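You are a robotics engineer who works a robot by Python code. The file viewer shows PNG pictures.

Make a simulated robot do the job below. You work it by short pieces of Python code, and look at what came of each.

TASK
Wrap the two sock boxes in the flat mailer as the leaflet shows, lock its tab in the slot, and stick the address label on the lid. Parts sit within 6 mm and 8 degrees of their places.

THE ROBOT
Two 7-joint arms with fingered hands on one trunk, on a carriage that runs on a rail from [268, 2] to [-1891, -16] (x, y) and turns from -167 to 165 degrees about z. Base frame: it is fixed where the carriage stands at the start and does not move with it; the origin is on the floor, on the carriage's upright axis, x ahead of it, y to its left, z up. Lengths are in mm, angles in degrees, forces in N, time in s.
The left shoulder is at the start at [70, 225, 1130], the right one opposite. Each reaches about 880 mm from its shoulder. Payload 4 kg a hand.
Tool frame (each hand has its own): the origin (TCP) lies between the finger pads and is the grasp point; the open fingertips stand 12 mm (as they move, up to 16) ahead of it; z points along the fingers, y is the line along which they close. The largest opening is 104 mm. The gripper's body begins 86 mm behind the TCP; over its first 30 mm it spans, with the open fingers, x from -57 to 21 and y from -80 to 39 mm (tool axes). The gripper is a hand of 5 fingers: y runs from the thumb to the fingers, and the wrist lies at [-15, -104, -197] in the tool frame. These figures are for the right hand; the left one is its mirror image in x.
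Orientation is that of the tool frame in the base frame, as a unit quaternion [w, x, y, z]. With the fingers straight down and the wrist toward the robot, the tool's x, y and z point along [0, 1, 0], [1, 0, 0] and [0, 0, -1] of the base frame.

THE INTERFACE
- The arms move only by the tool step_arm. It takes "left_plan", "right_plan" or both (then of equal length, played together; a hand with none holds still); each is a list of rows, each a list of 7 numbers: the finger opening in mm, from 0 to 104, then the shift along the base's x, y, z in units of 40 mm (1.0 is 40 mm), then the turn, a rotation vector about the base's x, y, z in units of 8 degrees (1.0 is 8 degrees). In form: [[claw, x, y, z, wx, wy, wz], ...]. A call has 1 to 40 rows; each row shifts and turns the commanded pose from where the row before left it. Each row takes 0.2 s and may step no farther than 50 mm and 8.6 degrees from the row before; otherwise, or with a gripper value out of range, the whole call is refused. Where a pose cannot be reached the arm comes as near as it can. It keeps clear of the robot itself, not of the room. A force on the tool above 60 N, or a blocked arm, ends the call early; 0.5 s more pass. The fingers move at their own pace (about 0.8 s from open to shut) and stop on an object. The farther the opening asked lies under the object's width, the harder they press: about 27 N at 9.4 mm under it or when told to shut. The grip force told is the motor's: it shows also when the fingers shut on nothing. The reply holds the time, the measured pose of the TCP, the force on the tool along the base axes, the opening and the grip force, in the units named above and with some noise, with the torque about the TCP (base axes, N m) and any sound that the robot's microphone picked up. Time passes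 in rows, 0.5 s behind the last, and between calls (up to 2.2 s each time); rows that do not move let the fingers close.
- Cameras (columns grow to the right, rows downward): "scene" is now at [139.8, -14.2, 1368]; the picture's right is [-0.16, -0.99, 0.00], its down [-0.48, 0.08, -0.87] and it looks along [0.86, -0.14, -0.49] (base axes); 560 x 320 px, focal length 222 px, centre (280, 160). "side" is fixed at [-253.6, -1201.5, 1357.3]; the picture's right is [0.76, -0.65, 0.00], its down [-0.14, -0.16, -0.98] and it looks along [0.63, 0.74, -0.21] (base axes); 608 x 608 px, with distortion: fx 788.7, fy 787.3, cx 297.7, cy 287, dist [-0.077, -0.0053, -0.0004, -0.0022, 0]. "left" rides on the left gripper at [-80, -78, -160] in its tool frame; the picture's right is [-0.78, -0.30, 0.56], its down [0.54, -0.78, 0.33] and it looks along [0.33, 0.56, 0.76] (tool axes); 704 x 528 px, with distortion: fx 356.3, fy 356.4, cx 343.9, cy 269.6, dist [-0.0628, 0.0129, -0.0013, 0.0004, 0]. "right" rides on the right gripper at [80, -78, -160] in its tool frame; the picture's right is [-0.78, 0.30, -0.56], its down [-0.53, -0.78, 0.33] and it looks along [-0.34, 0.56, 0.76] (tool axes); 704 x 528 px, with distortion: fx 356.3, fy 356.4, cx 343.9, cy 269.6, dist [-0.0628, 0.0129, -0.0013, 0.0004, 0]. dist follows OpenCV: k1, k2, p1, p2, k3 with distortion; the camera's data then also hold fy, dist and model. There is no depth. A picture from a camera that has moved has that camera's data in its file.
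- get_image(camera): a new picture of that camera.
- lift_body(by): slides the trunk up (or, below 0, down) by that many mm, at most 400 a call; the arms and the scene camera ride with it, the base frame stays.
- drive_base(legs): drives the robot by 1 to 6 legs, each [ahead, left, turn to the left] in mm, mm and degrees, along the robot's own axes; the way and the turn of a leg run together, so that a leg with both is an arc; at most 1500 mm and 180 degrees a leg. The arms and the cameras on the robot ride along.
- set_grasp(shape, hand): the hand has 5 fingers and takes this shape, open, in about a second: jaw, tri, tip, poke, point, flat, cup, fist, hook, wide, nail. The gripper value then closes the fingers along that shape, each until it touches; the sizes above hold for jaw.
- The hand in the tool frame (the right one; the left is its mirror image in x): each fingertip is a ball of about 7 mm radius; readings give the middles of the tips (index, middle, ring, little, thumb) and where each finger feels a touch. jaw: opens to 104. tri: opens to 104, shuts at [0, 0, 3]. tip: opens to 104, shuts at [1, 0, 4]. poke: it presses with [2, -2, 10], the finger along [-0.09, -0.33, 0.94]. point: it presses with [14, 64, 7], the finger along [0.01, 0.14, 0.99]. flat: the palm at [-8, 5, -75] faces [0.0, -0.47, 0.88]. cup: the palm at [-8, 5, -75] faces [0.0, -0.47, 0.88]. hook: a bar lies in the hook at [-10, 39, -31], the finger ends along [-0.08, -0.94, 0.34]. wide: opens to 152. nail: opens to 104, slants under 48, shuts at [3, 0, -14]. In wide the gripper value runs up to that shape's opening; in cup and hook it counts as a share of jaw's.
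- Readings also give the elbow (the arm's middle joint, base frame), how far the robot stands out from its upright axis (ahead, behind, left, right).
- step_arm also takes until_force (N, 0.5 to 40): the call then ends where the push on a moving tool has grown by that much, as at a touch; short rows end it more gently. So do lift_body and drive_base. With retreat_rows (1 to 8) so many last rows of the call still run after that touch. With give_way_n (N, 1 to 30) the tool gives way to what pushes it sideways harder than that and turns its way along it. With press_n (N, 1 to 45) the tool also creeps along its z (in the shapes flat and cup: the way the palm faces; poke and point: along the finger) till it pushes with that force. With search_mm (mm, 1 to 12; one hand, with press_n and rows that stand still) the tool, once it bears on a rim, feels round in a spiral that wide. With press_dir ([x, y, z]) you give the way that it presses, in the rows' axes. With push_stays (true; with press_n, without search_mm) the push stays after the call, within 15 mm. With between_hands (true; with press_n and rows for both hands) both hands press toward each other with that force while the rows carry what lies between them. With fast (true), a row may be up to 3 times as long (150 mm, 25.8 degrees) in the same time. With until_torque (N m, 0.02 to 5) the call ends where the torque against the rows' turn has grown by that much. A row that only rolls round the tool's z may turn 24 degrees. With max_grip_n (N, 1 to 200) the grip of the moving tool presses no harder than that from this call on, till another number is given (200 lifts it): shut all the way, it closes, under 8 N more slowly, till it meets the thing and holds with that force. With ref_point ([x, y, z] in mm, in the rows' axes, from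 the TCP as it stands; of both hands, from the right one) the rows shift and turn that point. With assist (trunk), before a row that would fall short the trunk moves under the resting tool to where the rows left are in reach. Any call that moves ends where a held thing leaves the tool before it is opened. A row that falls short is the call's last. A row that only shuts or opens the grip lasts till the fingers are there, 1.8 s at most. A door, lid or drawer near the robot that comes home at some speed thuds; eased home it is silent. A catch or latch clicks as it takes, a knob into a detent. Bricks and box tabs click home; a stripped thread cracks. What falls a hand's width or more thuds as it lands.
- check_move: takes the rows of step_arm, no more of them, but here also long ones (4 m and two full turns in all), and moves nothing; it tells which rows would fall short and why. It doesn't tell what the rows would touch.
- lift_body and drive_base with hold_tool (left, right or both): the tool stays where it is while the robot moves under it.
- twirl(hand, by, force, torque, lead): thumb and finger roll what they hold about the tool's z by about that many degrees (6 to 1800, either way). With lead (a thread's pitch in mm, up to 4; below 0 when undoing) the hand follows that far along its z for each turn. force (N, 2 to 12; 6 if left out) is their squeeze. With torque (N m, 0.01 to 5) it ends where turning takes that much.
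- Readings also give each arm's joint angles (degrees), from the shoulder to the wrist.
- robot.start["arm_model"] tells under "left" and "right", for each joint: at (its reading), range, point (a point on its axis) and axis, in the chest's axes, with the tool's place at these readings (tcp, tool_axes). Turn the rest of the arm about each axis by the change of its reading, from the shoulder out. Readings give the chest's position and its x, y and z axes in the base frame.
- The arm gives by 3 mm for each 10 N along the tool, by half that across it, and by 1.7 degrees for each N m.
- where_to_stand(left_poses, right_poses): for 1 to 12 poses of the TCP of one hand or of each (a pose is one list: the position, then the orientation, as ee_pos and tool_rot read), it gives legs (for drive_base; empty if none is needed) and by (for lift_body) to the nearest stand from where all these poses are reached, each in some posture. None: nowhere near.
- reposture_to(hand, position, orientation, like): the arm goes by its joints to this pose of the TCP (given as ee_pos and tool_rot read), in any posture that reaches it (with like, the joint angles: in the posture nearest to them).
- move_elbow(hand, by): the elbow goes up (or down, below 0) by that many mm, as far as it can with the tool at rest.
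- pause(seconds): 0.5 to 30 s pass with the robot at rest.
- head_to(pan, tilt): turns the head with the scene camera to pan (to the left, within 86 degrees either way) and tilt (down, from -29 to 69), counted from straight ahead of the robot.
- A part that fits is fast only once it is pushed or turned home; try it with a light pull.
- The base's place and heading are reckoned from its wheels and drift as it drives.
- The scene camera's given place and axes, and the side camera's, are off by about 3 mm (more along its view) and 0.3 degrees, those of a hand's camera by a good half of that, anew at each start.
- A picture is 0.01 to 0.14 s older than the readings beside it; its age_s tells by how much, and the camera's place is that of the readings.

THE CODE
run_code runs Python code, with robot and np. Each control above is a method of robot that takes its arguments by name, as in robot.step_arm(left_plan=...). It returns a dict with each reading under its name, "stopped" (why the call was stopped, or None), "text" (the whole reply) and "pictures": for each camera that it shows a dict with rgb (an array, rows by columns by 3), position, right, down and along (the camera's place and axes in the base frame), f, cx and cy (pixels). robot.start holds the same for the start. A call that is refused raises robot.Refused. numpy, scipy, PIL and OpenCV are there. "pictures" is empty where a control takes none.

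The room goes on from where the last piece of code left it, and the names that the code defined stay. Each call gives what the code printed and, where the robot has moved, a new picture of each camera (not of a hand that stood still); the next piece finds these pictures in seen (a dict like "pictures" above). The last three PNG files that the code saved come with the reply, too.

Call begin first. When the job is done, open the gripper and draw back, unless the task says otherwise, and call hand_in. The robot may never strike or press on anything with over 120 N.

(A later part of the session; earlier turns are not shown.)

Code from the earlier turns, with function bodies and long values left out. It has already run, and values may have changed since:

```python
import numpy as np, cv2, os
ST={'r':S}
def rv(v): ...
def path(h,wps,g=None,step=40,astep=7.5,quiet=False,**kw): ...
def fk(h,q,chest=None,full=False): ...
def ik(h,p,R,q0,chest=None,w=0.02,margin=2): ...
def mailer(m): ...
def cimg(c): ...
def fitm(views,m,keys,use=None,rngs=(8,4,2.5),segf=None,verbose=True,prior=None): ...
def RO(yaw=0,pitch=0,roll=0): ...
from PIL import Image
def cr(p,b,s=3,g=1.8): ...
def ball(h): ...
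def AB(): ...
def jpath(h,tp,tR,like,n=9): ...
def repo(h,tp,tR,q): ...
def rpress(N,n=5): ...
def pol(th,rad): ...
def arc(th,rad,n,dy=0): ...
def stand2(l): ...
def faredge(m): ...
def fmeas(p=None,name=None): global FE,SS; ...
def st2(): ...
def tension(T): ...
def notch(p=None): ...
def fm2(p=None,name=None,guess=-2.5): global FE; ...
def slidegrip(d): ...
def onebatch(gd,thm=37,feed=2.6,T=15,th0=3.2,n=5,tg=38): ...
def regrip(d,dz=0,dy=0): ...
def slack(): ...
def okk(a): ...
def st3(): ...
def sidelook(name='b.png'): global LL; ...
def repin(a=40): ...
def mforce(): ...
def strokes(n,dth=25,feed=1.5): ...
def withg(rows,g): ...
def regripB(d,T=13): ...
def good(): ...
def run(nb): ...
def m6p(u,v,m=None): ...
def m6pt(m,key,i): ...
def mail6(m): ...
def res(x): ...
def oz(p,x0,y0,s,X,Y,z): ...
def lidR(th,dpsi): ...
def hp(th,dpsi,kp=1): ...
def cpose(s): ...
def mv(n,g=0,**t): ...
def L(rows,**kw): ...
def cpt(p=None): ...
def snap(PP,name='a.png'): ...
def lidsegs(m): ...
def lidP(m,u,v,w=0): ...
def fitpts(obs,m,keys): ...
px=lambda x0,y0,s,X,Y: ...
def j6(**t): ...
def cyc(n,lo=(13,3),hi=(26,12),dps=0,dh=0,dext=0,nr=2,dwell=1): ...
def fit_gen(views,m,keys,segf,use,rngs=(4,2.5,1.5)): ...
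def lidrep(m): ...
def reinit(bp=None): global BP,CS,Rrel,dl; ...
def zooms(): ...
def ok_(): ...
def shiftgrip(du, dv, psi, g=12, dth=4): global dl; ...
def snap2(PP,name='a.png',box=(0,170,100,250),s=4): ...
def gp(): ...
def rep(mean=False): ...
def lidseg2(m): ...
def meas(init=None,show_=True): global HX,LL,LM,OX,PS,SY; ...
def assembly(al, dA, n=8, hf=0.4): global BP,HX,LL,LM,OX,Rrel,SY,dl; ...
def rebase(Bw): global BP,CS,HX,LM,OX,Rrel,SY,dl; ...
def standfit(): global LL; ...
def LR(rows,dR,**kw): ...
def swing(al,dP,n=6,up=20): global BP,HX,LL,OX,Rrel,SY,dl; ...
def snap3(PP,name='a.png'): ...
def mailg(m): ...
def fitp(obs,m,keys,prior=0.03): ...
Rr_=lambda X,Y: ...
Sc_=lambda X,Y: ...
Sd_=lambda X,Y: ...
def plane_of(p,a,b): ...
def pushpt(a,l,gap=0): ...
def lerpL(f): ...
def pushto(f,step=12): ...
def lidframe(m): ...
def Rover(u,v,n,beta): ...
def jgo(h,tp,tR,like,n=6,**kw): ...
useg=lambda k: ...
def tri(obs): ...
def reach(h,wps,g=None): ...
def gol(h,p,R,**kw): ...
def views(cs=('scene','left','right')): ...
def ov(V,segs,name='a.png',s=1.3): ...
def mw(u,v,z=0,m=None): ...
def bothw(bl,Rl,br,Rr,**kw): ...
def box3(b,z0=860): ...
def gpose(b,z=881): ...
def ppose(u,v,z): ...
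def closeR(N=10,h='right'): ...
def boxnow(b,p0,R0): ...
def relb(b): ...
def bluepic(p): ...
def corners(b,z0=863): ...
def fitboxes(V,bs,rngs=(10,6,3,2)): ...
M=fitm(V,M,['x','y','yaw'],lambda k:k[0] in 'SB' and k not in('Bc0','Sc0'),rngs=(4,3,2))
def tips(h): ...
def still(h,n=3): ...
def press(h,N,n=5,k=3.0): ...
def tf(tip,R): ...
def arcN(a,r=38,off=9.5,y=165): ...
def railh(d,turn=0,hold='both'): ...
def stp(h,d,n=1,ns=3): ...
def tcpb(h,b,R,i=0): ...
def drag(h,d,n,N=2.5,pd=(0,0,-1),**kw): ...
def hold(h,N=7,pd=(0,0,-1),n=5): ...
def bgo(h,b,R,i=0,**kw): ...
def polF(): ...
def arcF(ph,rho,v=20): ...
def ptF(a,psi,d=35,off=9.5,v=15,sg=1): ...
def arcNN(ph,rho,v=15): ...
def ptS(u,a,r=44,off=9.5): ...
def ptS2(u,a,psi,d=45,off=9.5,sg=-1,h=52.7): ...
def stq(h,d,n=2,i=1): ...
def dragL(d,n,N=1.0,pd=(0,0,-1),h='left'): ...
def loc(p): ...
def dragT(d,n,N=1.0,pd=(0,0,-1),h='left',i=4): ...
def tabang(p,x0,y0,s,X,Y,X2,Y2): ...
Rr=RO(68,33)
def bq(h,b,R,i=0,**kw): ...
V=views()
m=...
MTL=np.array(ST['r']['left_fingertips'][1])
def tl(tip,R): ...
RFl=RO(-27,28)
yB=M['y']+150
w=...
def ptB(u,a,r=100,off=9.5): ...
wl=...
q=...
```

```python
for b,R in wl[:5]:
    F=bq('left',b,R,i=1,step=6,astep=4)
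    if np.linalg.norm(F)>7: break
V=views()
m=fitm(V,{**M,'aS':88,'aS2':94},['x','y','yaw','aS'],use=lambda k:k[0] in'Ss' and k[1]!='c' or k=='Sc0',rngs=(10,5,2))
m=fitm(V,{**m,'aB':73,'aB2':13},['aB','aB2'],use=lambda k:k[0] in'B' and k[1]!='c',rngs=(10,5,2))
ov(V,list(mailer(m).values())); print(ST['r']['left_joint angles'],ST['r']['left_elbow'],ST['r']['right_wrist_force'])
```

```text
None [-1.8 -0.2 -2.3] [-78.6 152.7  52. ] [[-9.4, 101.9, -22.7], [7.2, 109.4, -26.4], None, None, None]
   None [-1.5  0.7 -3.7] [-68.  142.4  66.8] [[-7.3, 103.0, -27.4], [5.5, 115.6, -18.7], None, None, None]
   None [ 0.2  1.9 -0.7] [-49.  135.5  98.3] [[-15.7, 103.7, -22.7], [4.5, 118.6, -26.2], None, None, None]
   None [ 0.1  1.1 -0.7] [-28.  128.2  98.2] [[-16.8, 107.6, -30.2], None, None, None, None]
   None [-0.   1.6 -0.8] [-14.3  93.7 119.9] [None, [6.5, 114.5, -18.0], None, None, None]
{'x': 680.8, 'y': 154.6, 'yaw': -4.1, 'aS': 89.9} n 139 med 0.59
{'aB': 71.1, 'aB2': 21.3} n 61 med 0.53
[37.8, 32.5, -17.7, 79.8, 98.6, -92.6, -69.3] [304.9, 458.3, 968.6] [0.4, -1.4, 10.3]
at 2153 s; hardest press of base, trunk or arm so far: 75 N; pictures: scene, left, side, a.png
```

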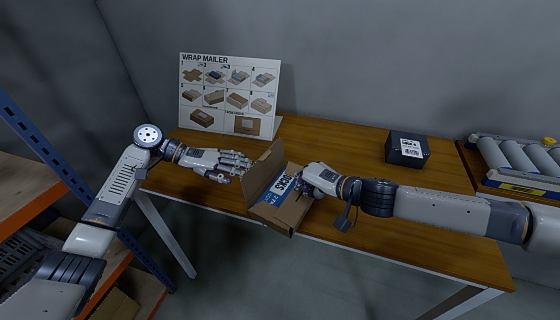

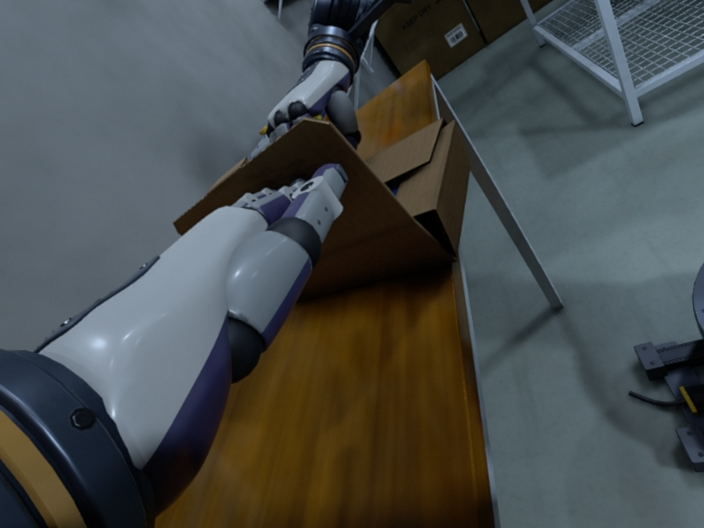

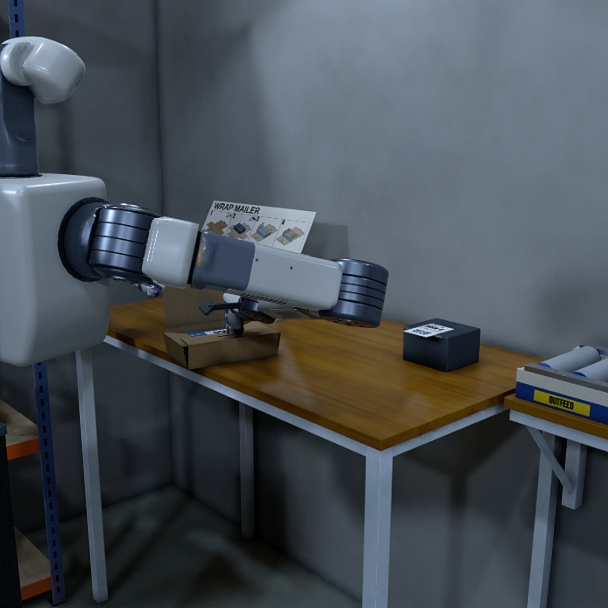

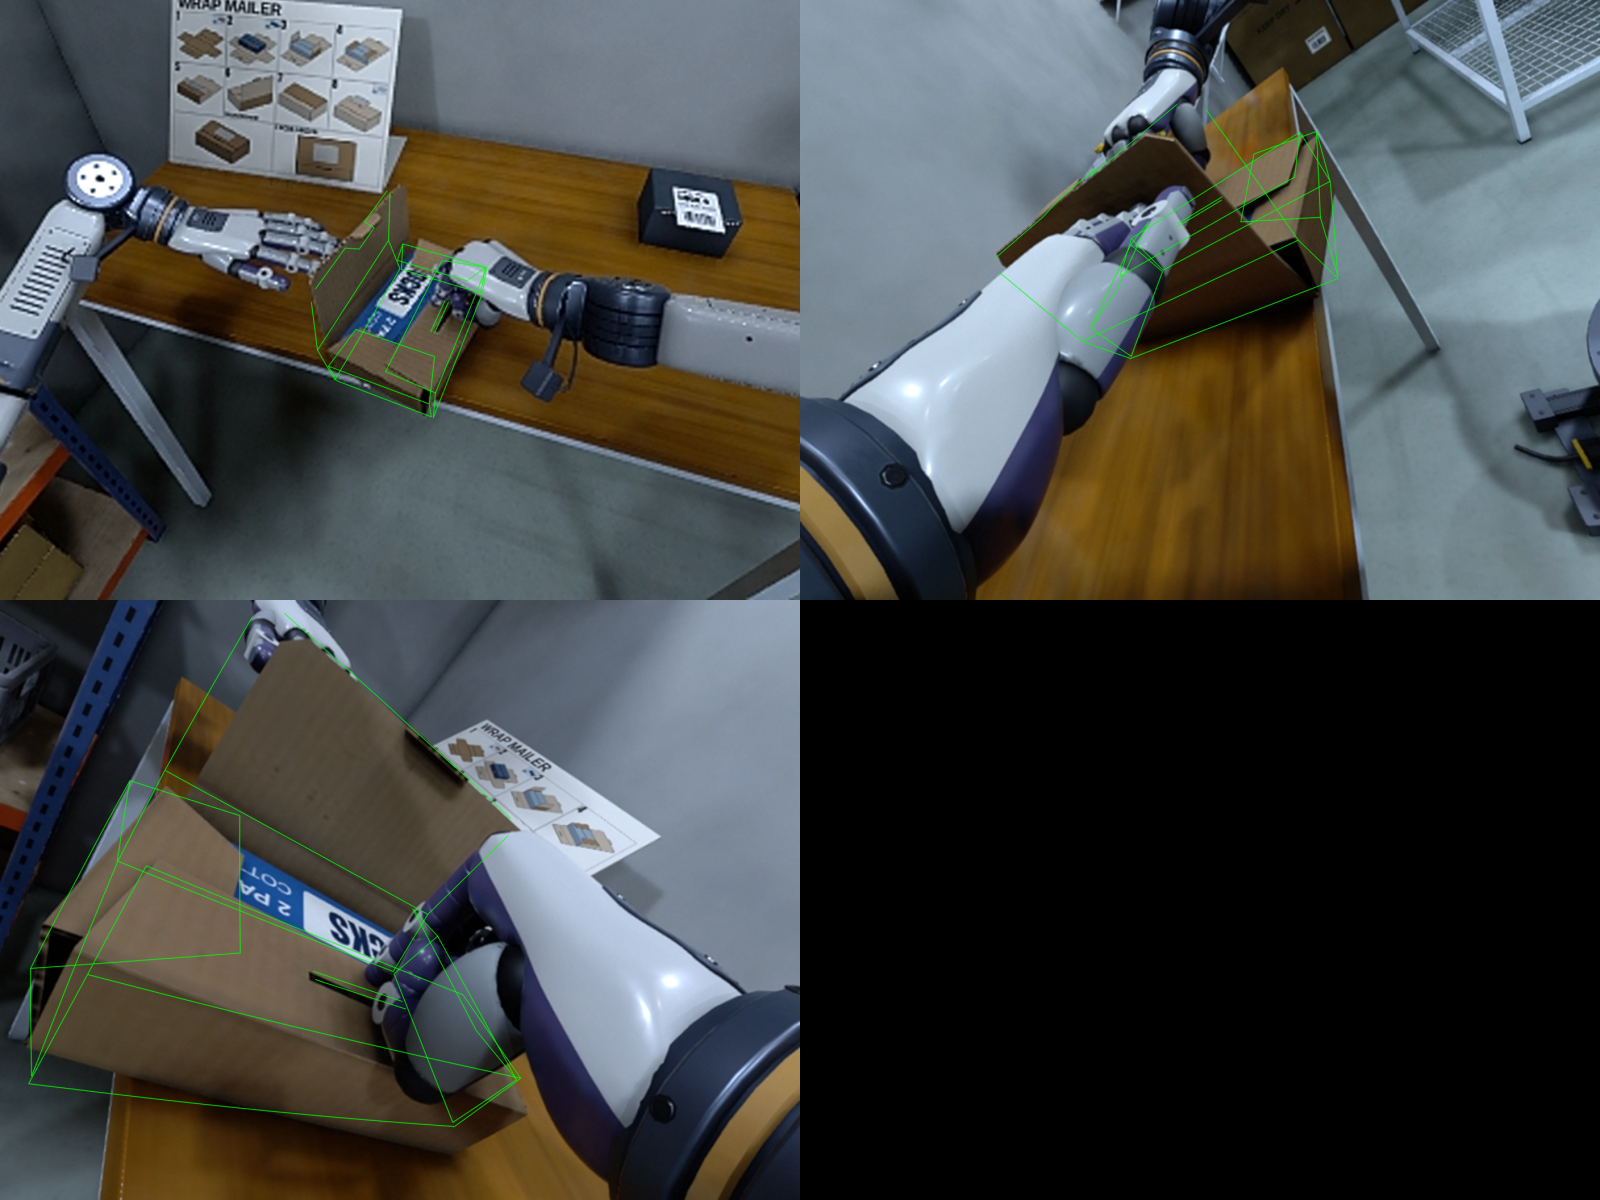

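```python
best=[]
for yw in(-8,-11,-14):
    c=np.array([691,133.4,0])-rv([0,0,yw])@np.array([10.8,-17.4,0])
    m={**M,'x':c[0],'y':c[1],'yaw':yw,'aS':88,'aS2':94,'aB':73,'aB2':13,'aN':80,'aN2':100,'aF':86,'aF2':94}
    m=fitm(V,m,['x','y','yaw','aS','aS2','aB','aB2'],use=lambda k:k[0] in'SsB' and k[1]!='c' or k in('Sc0','Bc0'),rngs=(10,5,2)); best.append(m)
m=best[1]
ov(V,list(mailer(m).values()))
```

```text
{'x': 683.3, 'y': 154.7, 'yaw': -9.3, 'aS': 84.0, 'aS2': 98.4, 'aB': 69.8, 'aB2': 28.0} n 283 med 0.52
{'x': 684.2, 'y': 151.0, 'yaw': -12.2, 'aS': 86.1, 'aS2': 96.3, 'aB': 81.6, 'aB2': -0.5} n 409 med 0.41
{'x': 684.2, 'y': 150.9, 'yaw': -12.3, 'aS': 86.1, 'aS2': 96.1, 'aB': 84.6, 'aB2': -5.2} n 395 med 0.43
at 2153 s; hardest press of base, trunk or arm so far: 75 N; pictures: a.png
```

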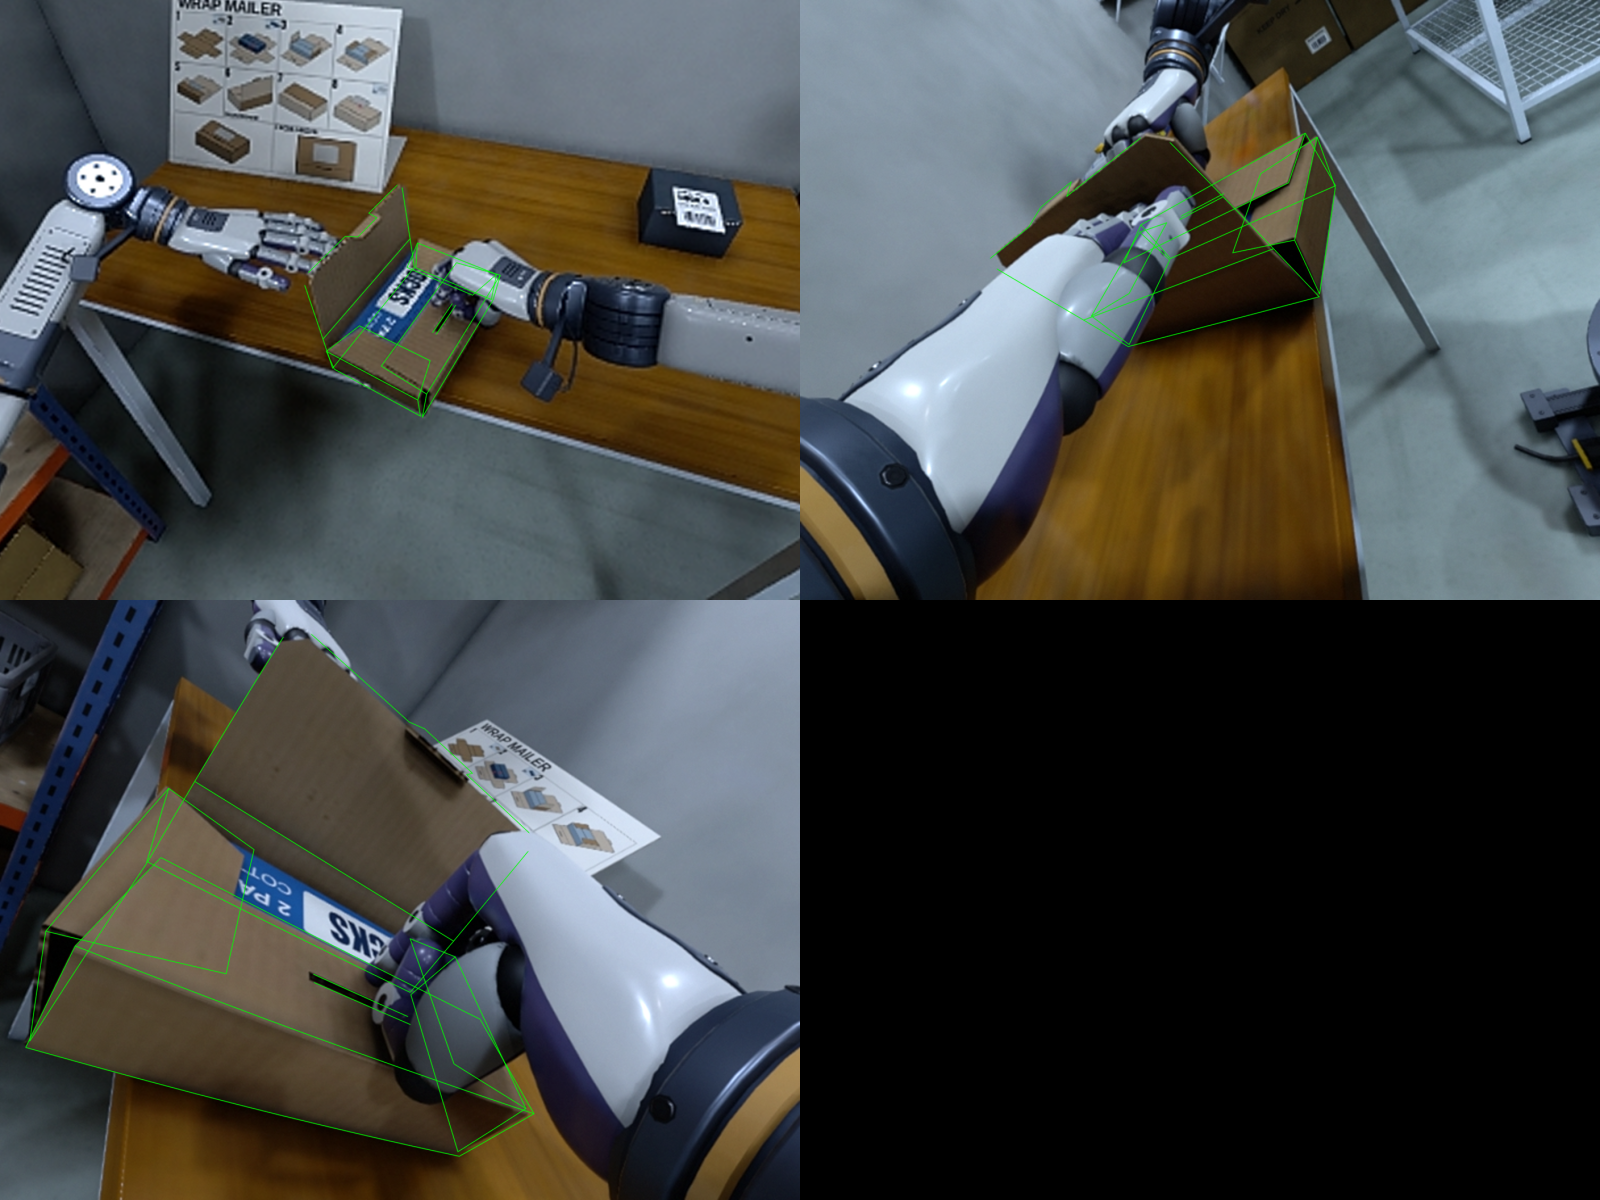

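```python
M.update(m); print(loc(tips('left')[1]),loc(ball('right')))
RL=RO(-80,24)
for a in(90,97,103):
    F=bq('left',ptB(-22,a,122),RL,i=1,step=4,astep=3)
    if np.linalg.norm(F)>6: break
V=views()
m=fitm(V,{**M,'aB':93,'aB2':18},['x','y','yaw','aS','aS2','aB','aB2'],use=lambda k:k[0] in'SsB' and k[1]!='c' or k in('Sc0','Bc0'),rngs=(8,4,2))
ov(V,list(mailer(m).values())); print(ST['r']['left_joint angles'],ST['r']['left_elbow'],ST['r']['right_wrist_force'])
```

```text
[-35.3  88.7 119.9] [  9.5 -18.7  57.3]
   None [0.3 1.1 0.2] [-22.3  73.1 124.6] [None, [6.8, 114.2, -18.1], None, None, None]
   None [0.4 1.3 0.1] [-22.1  58.5 126.7] [None, [5.5, 114.2, -18.3], None, None, None]
   None [-0.3  2.4  0.9] [-20.3  46.1 126.9] [None, [7.2, 114.8, -20.3], None, None, None]
{'x': 684.0, 'y': 151.1, 'yaw': -12.2, 'aS': 87.4, 'aS2': 96.5, 'aB': 90.2, 'aB2': 20.6} n 367 med 0.37
[39.8, 28.1, -20.8, 79.6, 97.4, -92.7, -68.2] [326.9, 442.0, 962.3] [1.0, -1.8, 10.6]
at 2160 s; hardest press of base, trunk or arm so far: 75 N; pictures: scene, left, side, a.png
```

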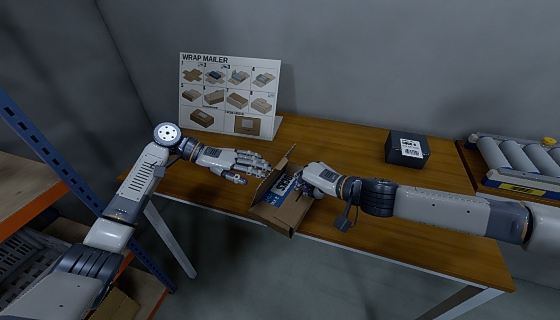

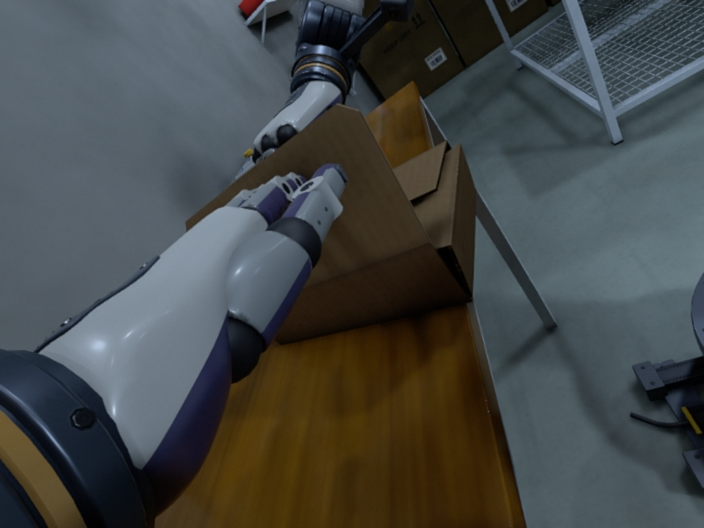

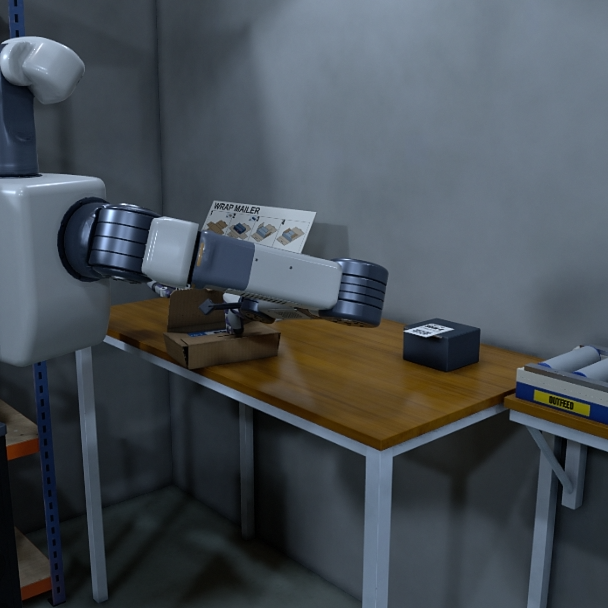

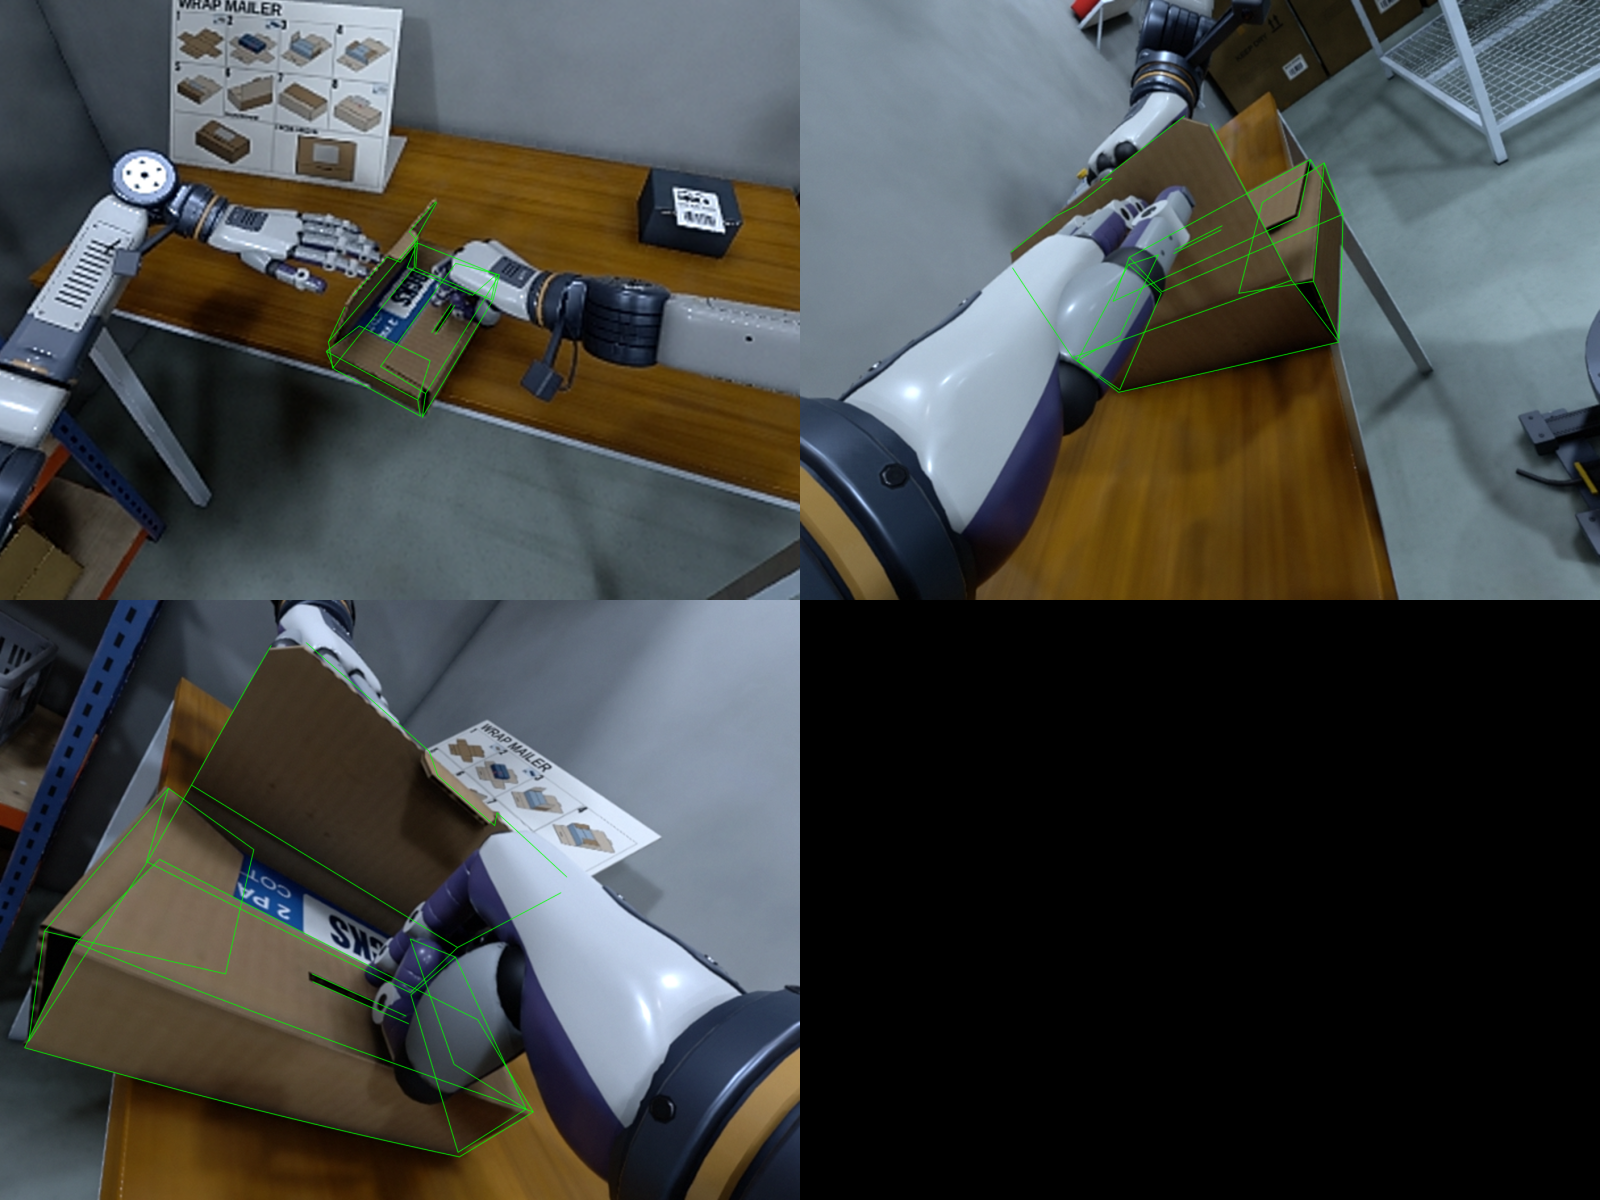

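```python
M.update(m)
bq('left',ptB(-22,72,122),RL,i=1,step=8)
Rr=RO(58,33)
bq('right',ptS2(10,77,156,d=47,off=22),RO(68,33),step=5)
bq('right',ptS2(42,75,154,d=14,off=24),Rr,step=10)
V=views()
m=fitm(V,{**M,'aB':68,'aB2':0,'aS':75,'aS2':79},['x','y','yaw','aS','aS2','aB','aB2'],use=lambda k:k[0] in'SsB' and k[1]!='c' or k in('Sc0','Bc0'),rngs=(8,4,2)); M.update(m)
for a,psi in((75,158),(80,168),(85,175),(91,182)):
    F=bq('right',ptS2(42,a,psi,d=14,off=7.5),Rr,step=3)
    if F[2]>16: break
hold('right',10,n=8); print(loc(ball('right')))
V=views()
m=fitm(V,{**M,'aS':89,'aS2':92},['x','y','yaw','aS','aS2','aB','aB2'],use=lambda k:k[0] in'SsB' and k[1]!='c' or k in('Sc0','Bc0'),rngs=(8,4,2)); M.update(m)
ov(V,list(mailer(m).values()))
```

```text
None [ 0.   0.4 -0.2] [-22.4 111.4 105.9] [None, [7.2, 114.8, -20.3], None, None, None]
   None [ 0.   0.1 -0.2] [ 10.9 -42.2  86. ] [[1.9, 1.3, 6.8], None, None, None, None]
   None [ 0.1  0.  -0.1] [ 42.  -74.5  79.2] [[1.9, 1.3, 6.8], None, None, None, None]
{'x': 686.1, 'y': 150.9, 'yaw': -12.2, 'aS': 74.0, 'aS2': 79.9, 'aB': 74.1, 'aB2': -8.1} n 351 med 0.49
   None [ 0.6 -0.3  2.5] [ 40.8 -68.8  65.6] [[5.1, 3.4, 10.9], None, None, None, None]
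   None [-0.7 -1.3  2. ] [ 41.9 -59.2  66.2] [[4.5, 2.9, 10.3], None, None, None, None]
   None [-1.1 -1.7  3.8] [ 41.6 -54.6  62.7] [[3.5, 2.0, 8.5], None, None, None, None]
   None [-1.4 -1.7  3.1] [ 43.9 -50.1  61.6] [[1.9, 0.8, 8.0], None, None, None, None]
  hold right None [0.0, 1.0, 10.4] [719.2  95.8 920. ]
[ 44.  -46.9  60. ]
{'x': 685.9, 'y': 151.0, 'yaw': -11.6, 'aS': 90.4, 'aS2': 91.3, 'aB': 72.6, 'aB2': -6.5} n 383 med 0.27
at 2178 s; hardest press of base, trunk or arm so far: 75 N; pictures: scene, right, left, side, a.png
```

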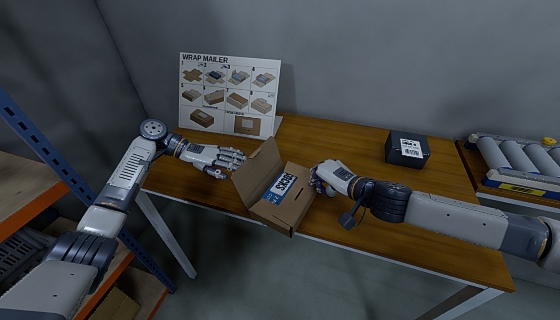

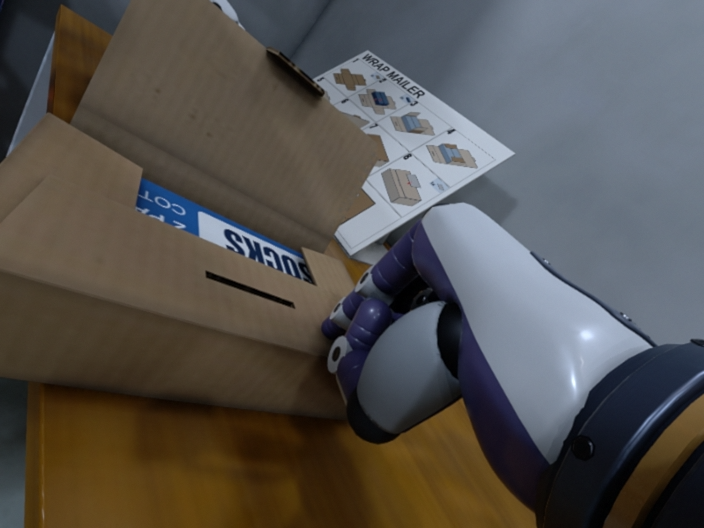

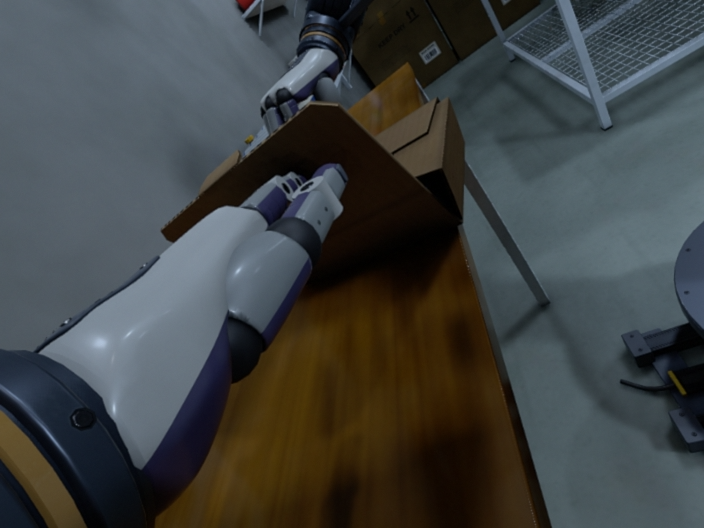

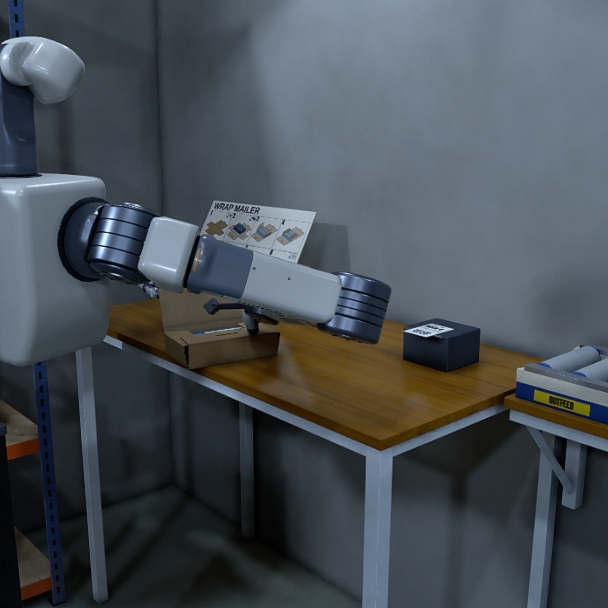

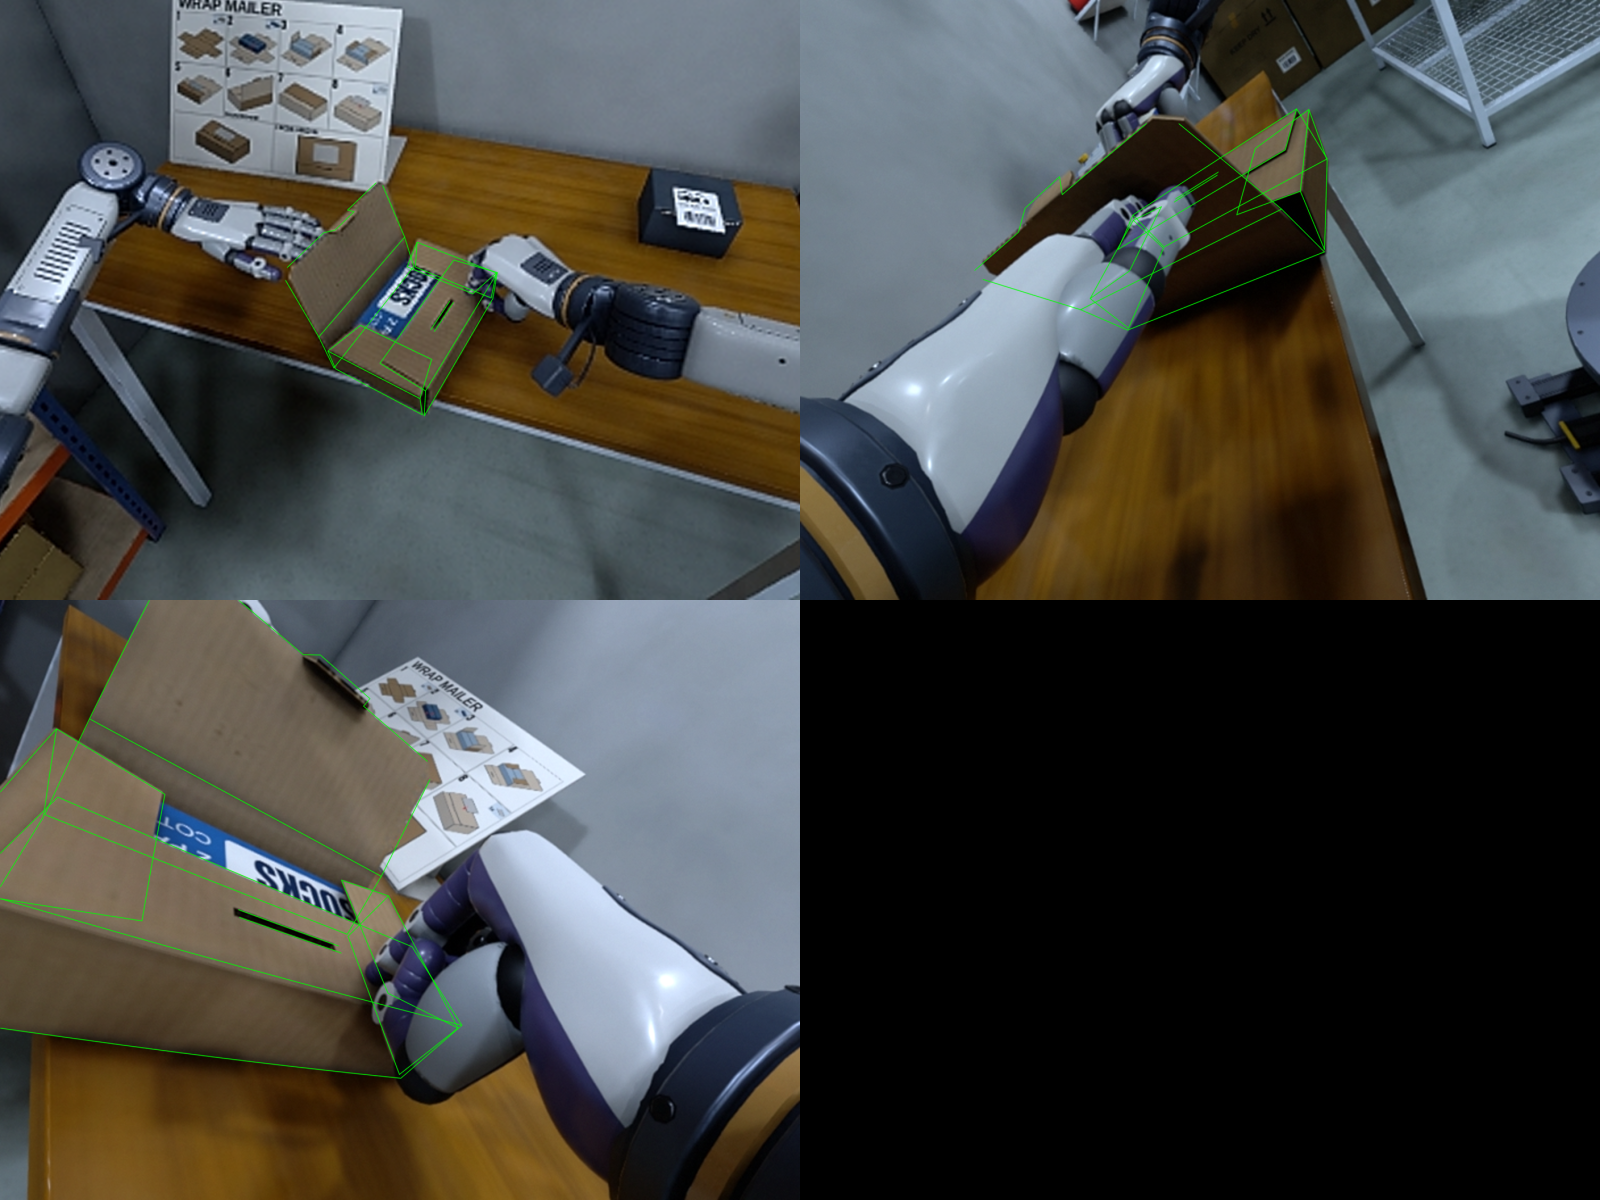

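```python
hold('right',16,n=6)
RL=RO(-84,20)
def ptL(u,a,psi,d=80,off=9.5): return ptS2(u,a,psi,d=d,off=off,sg=1,h=54.7)
wl=[ptL(15,72,66,off=14),ptL(15,80,82),ptL(15,89,102),ptL(15,90,118),ptL(15,90,133),ptL(15,90,148),ptL(15,90,161)]
assert reach('left',[(tl(b,RL),RL) for b in wl])
for b in wl:
    F=bq('left',b,RL,i=1,step=5,astep=3)
    if np.linalg.norm(F)>7: break
V=views()
m=fitm(V,{**M,'aB':90,'aB2':71},['x','y','yaw','aS','aS2','aB','aB2'],use=lambda k:k[0] in'SsB' and k[1]!='c' and k!='Se' or k in('Sc0','Bc0'),rngs=(8,4,2))
ov(V,list(mailer(m).values())); Image.fromarray(cr(V[2][1],(150,170,390,370),5,1.8)).save('b.png'); print(ST['r']['right_wrist_force'],loc(ball('right')))
```

```text
hold right None [-0.8, -0.7, 15.0] [719.1  95.8 919.5]
   None [0.5 0.2 0.2] [ 15.1 128.8 121.4] [[-16.1, 104.0, -22.6], None, None, None, None]
   None [0.3 0.7 0.2] [ 16.4  91.2 139.4] [None, [6.7, 114.8, -18.7], None, None, None]
   None [0.5 0.8 0.2] [ 15.1  55.  142.7] [None, [6.2, 116.8, -24.9], None, None, None]
   None [0.8 2.3 2.6] [ 14.5  36.1 125.7] [None, [6.3, 113.6, -18.4], None, None, None]
   None [0.3 3.  1. ] [ 15.2  17.2 120.5] [None, [10.2, 108.3, -13.7], None, None, None]
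   None [0.5 2.4 2.1] [ 17.4  -0.3 109.2] [None, [9.7, 108.6, -14.2], None, None, None]
   None [ 1.3 -0.2  2.9] [13.6 -9.8 88.9] [None, [10.1, 106.0, -13.9], None, None, None]
{'x': 684.9, 'y': 152.5, 'yaw': -11.4, 'aS': 86.1, 'aS2': 95.1, 'aB': 90.4, 'aB2': 68.9} n 317 med 0.54
[-0.1, 0.0, 14.6] [ 43.1 -49.2  59.4]
at 2199 s; hardest press of base, trunk or arm so far: 75 N; pictures: scene, left, side, a.png, b.png
```

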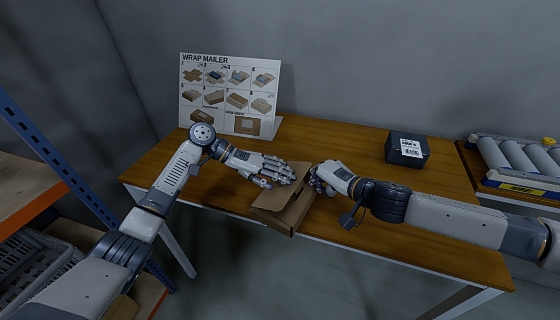

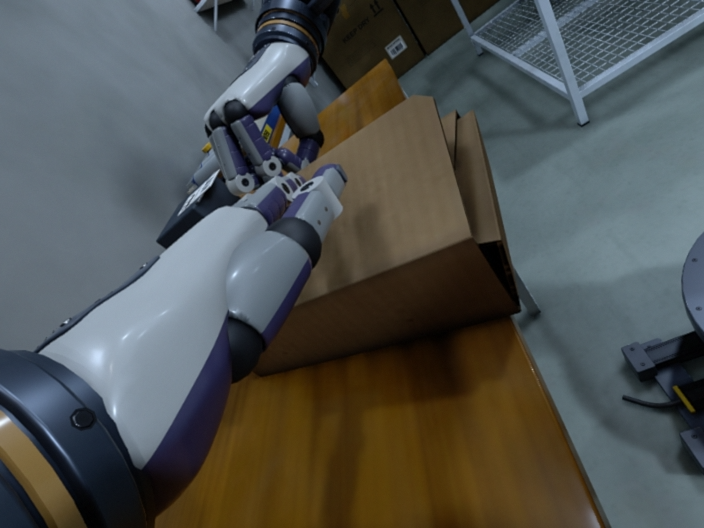

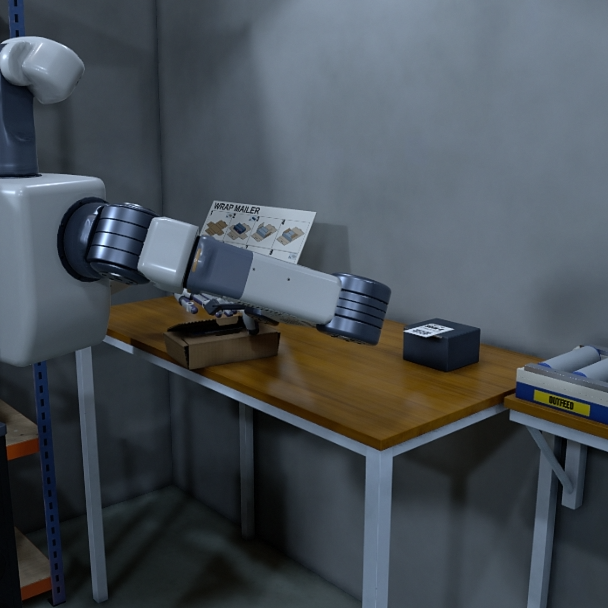

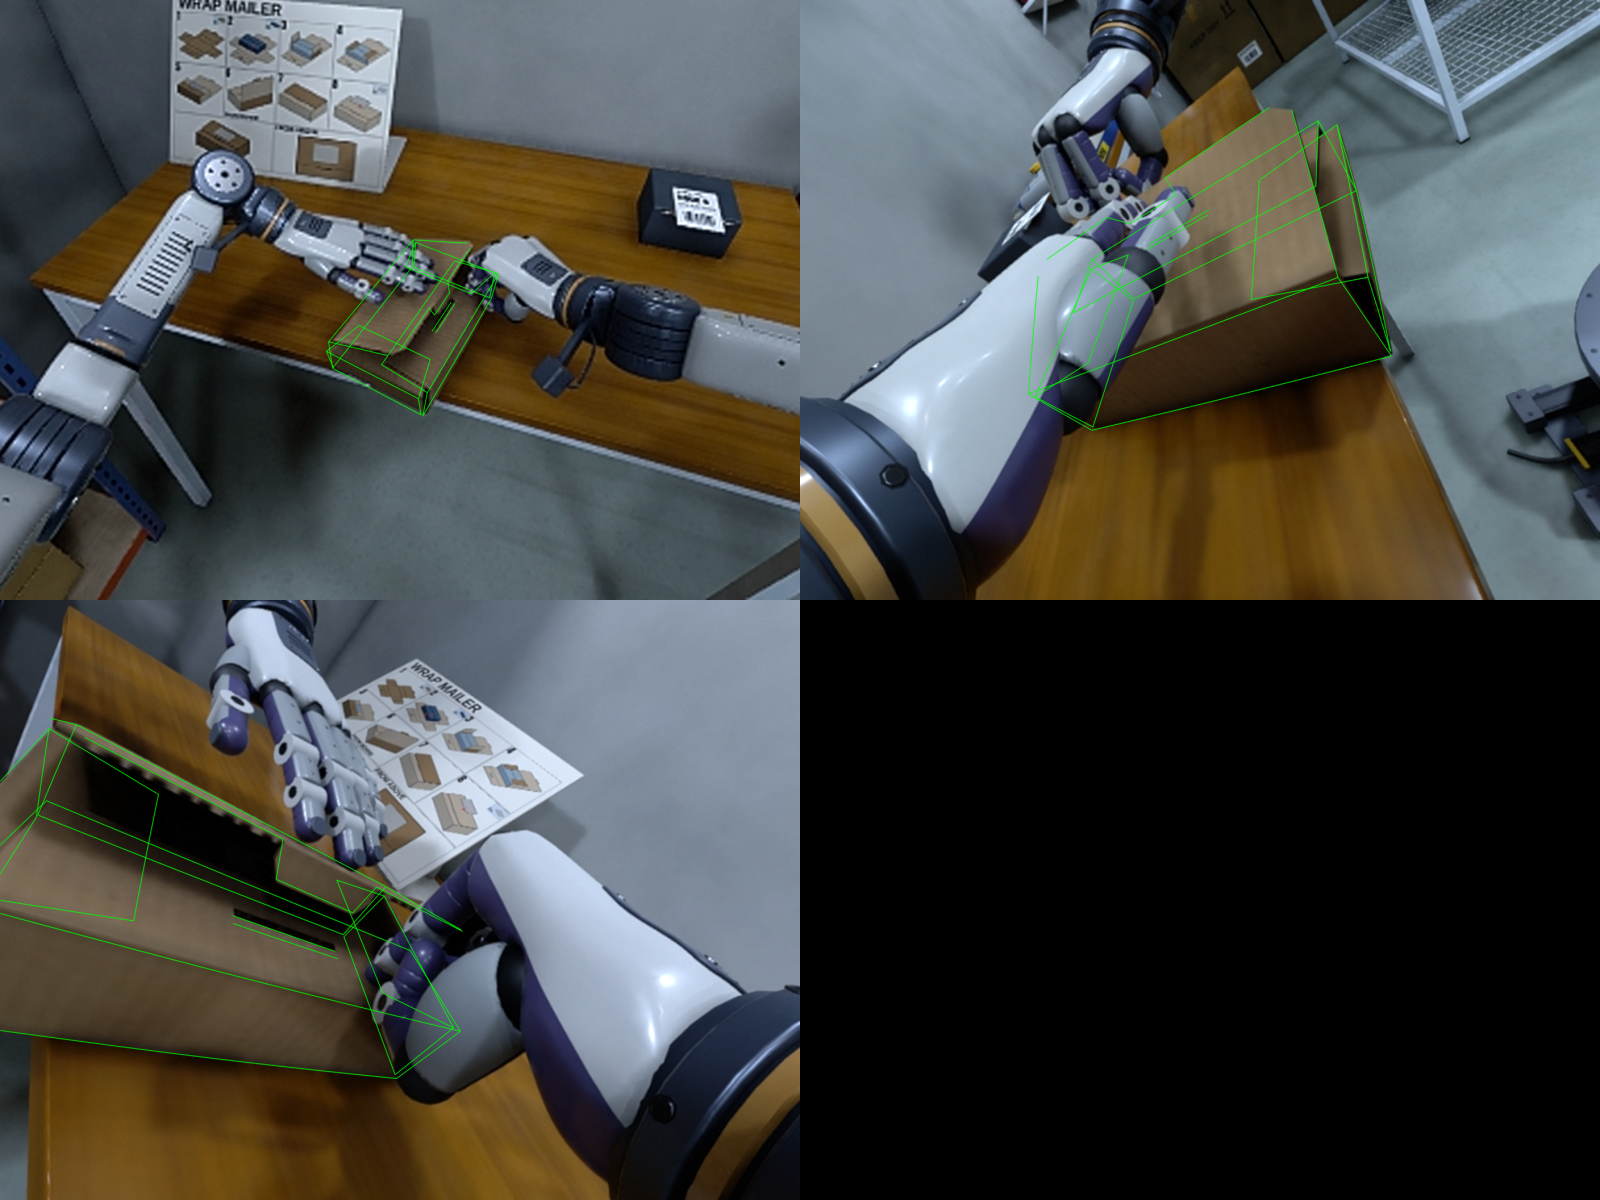

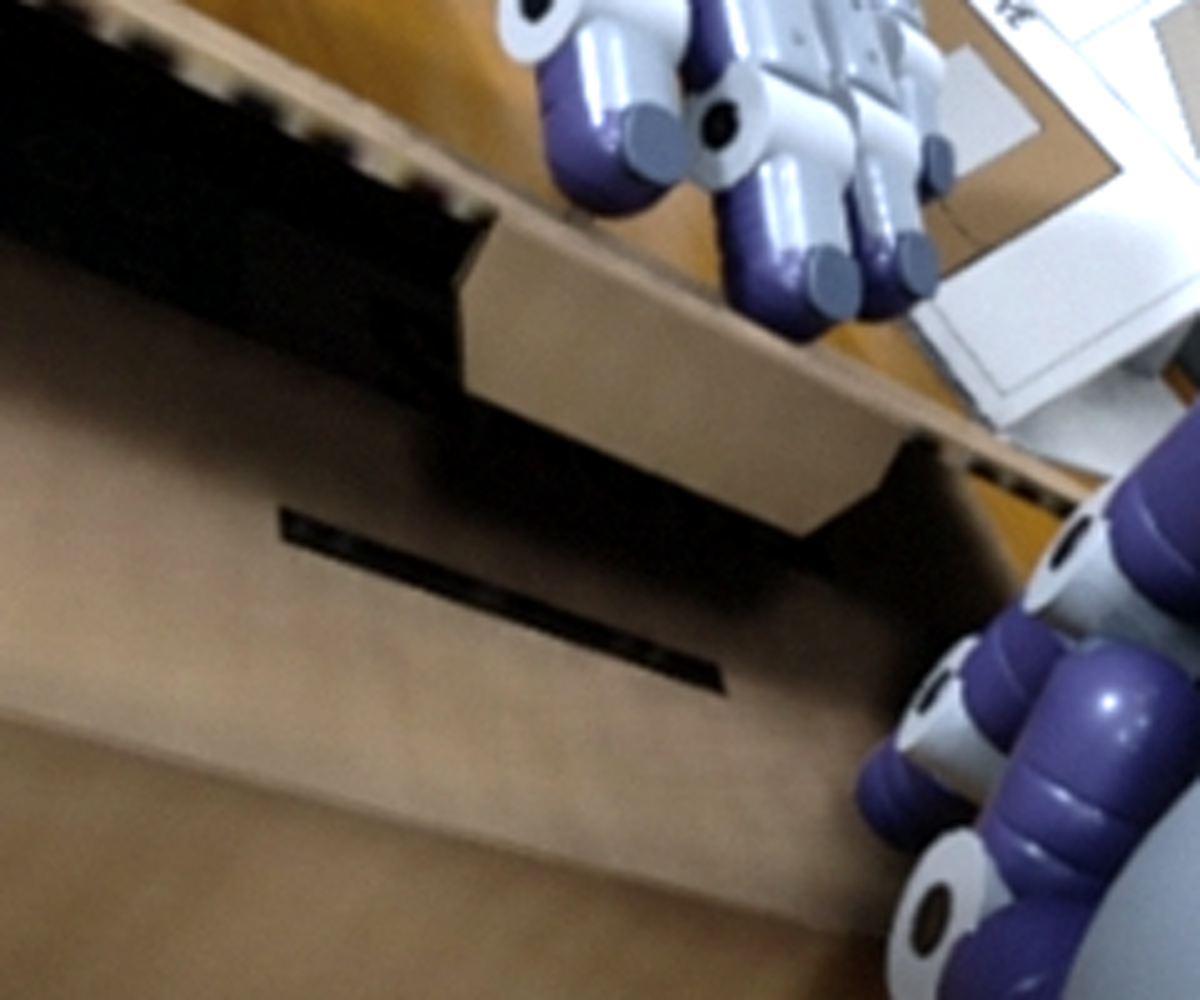

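```python
def lookT(name='b.png'):
    p=cimg('right'); Image.fromarray(cr(p,(170,210,350,340),7,1.8)).save(name); return p
F=stq('left',(-0.3,-1.5,-5),3); F=stq('left',(-0.2,-1.0,-4),3); F=stq('left',(-0.1,-0.5,-3),3)
p=lookT()
```

```text
[1.1 0.6 1.9] [14.  -9.9 87.4] [None, [10.0, 104.8, -13.4], None, None, None]
   [ 0.6 -0.2  2.5] [ 12.1 -12.5  82. ] [None, [9.8, 104.5, -12.9], None, None, None]
   [ 0.  -0.1  2.2] [ 13.7 -12.9  79.1] [None, [9.4, 104.8, -13.9], None, None, None]
at 2205 s; hardest press of base, trunk or arm so far: 75 N; pictures: scene, left, side, b.png
```

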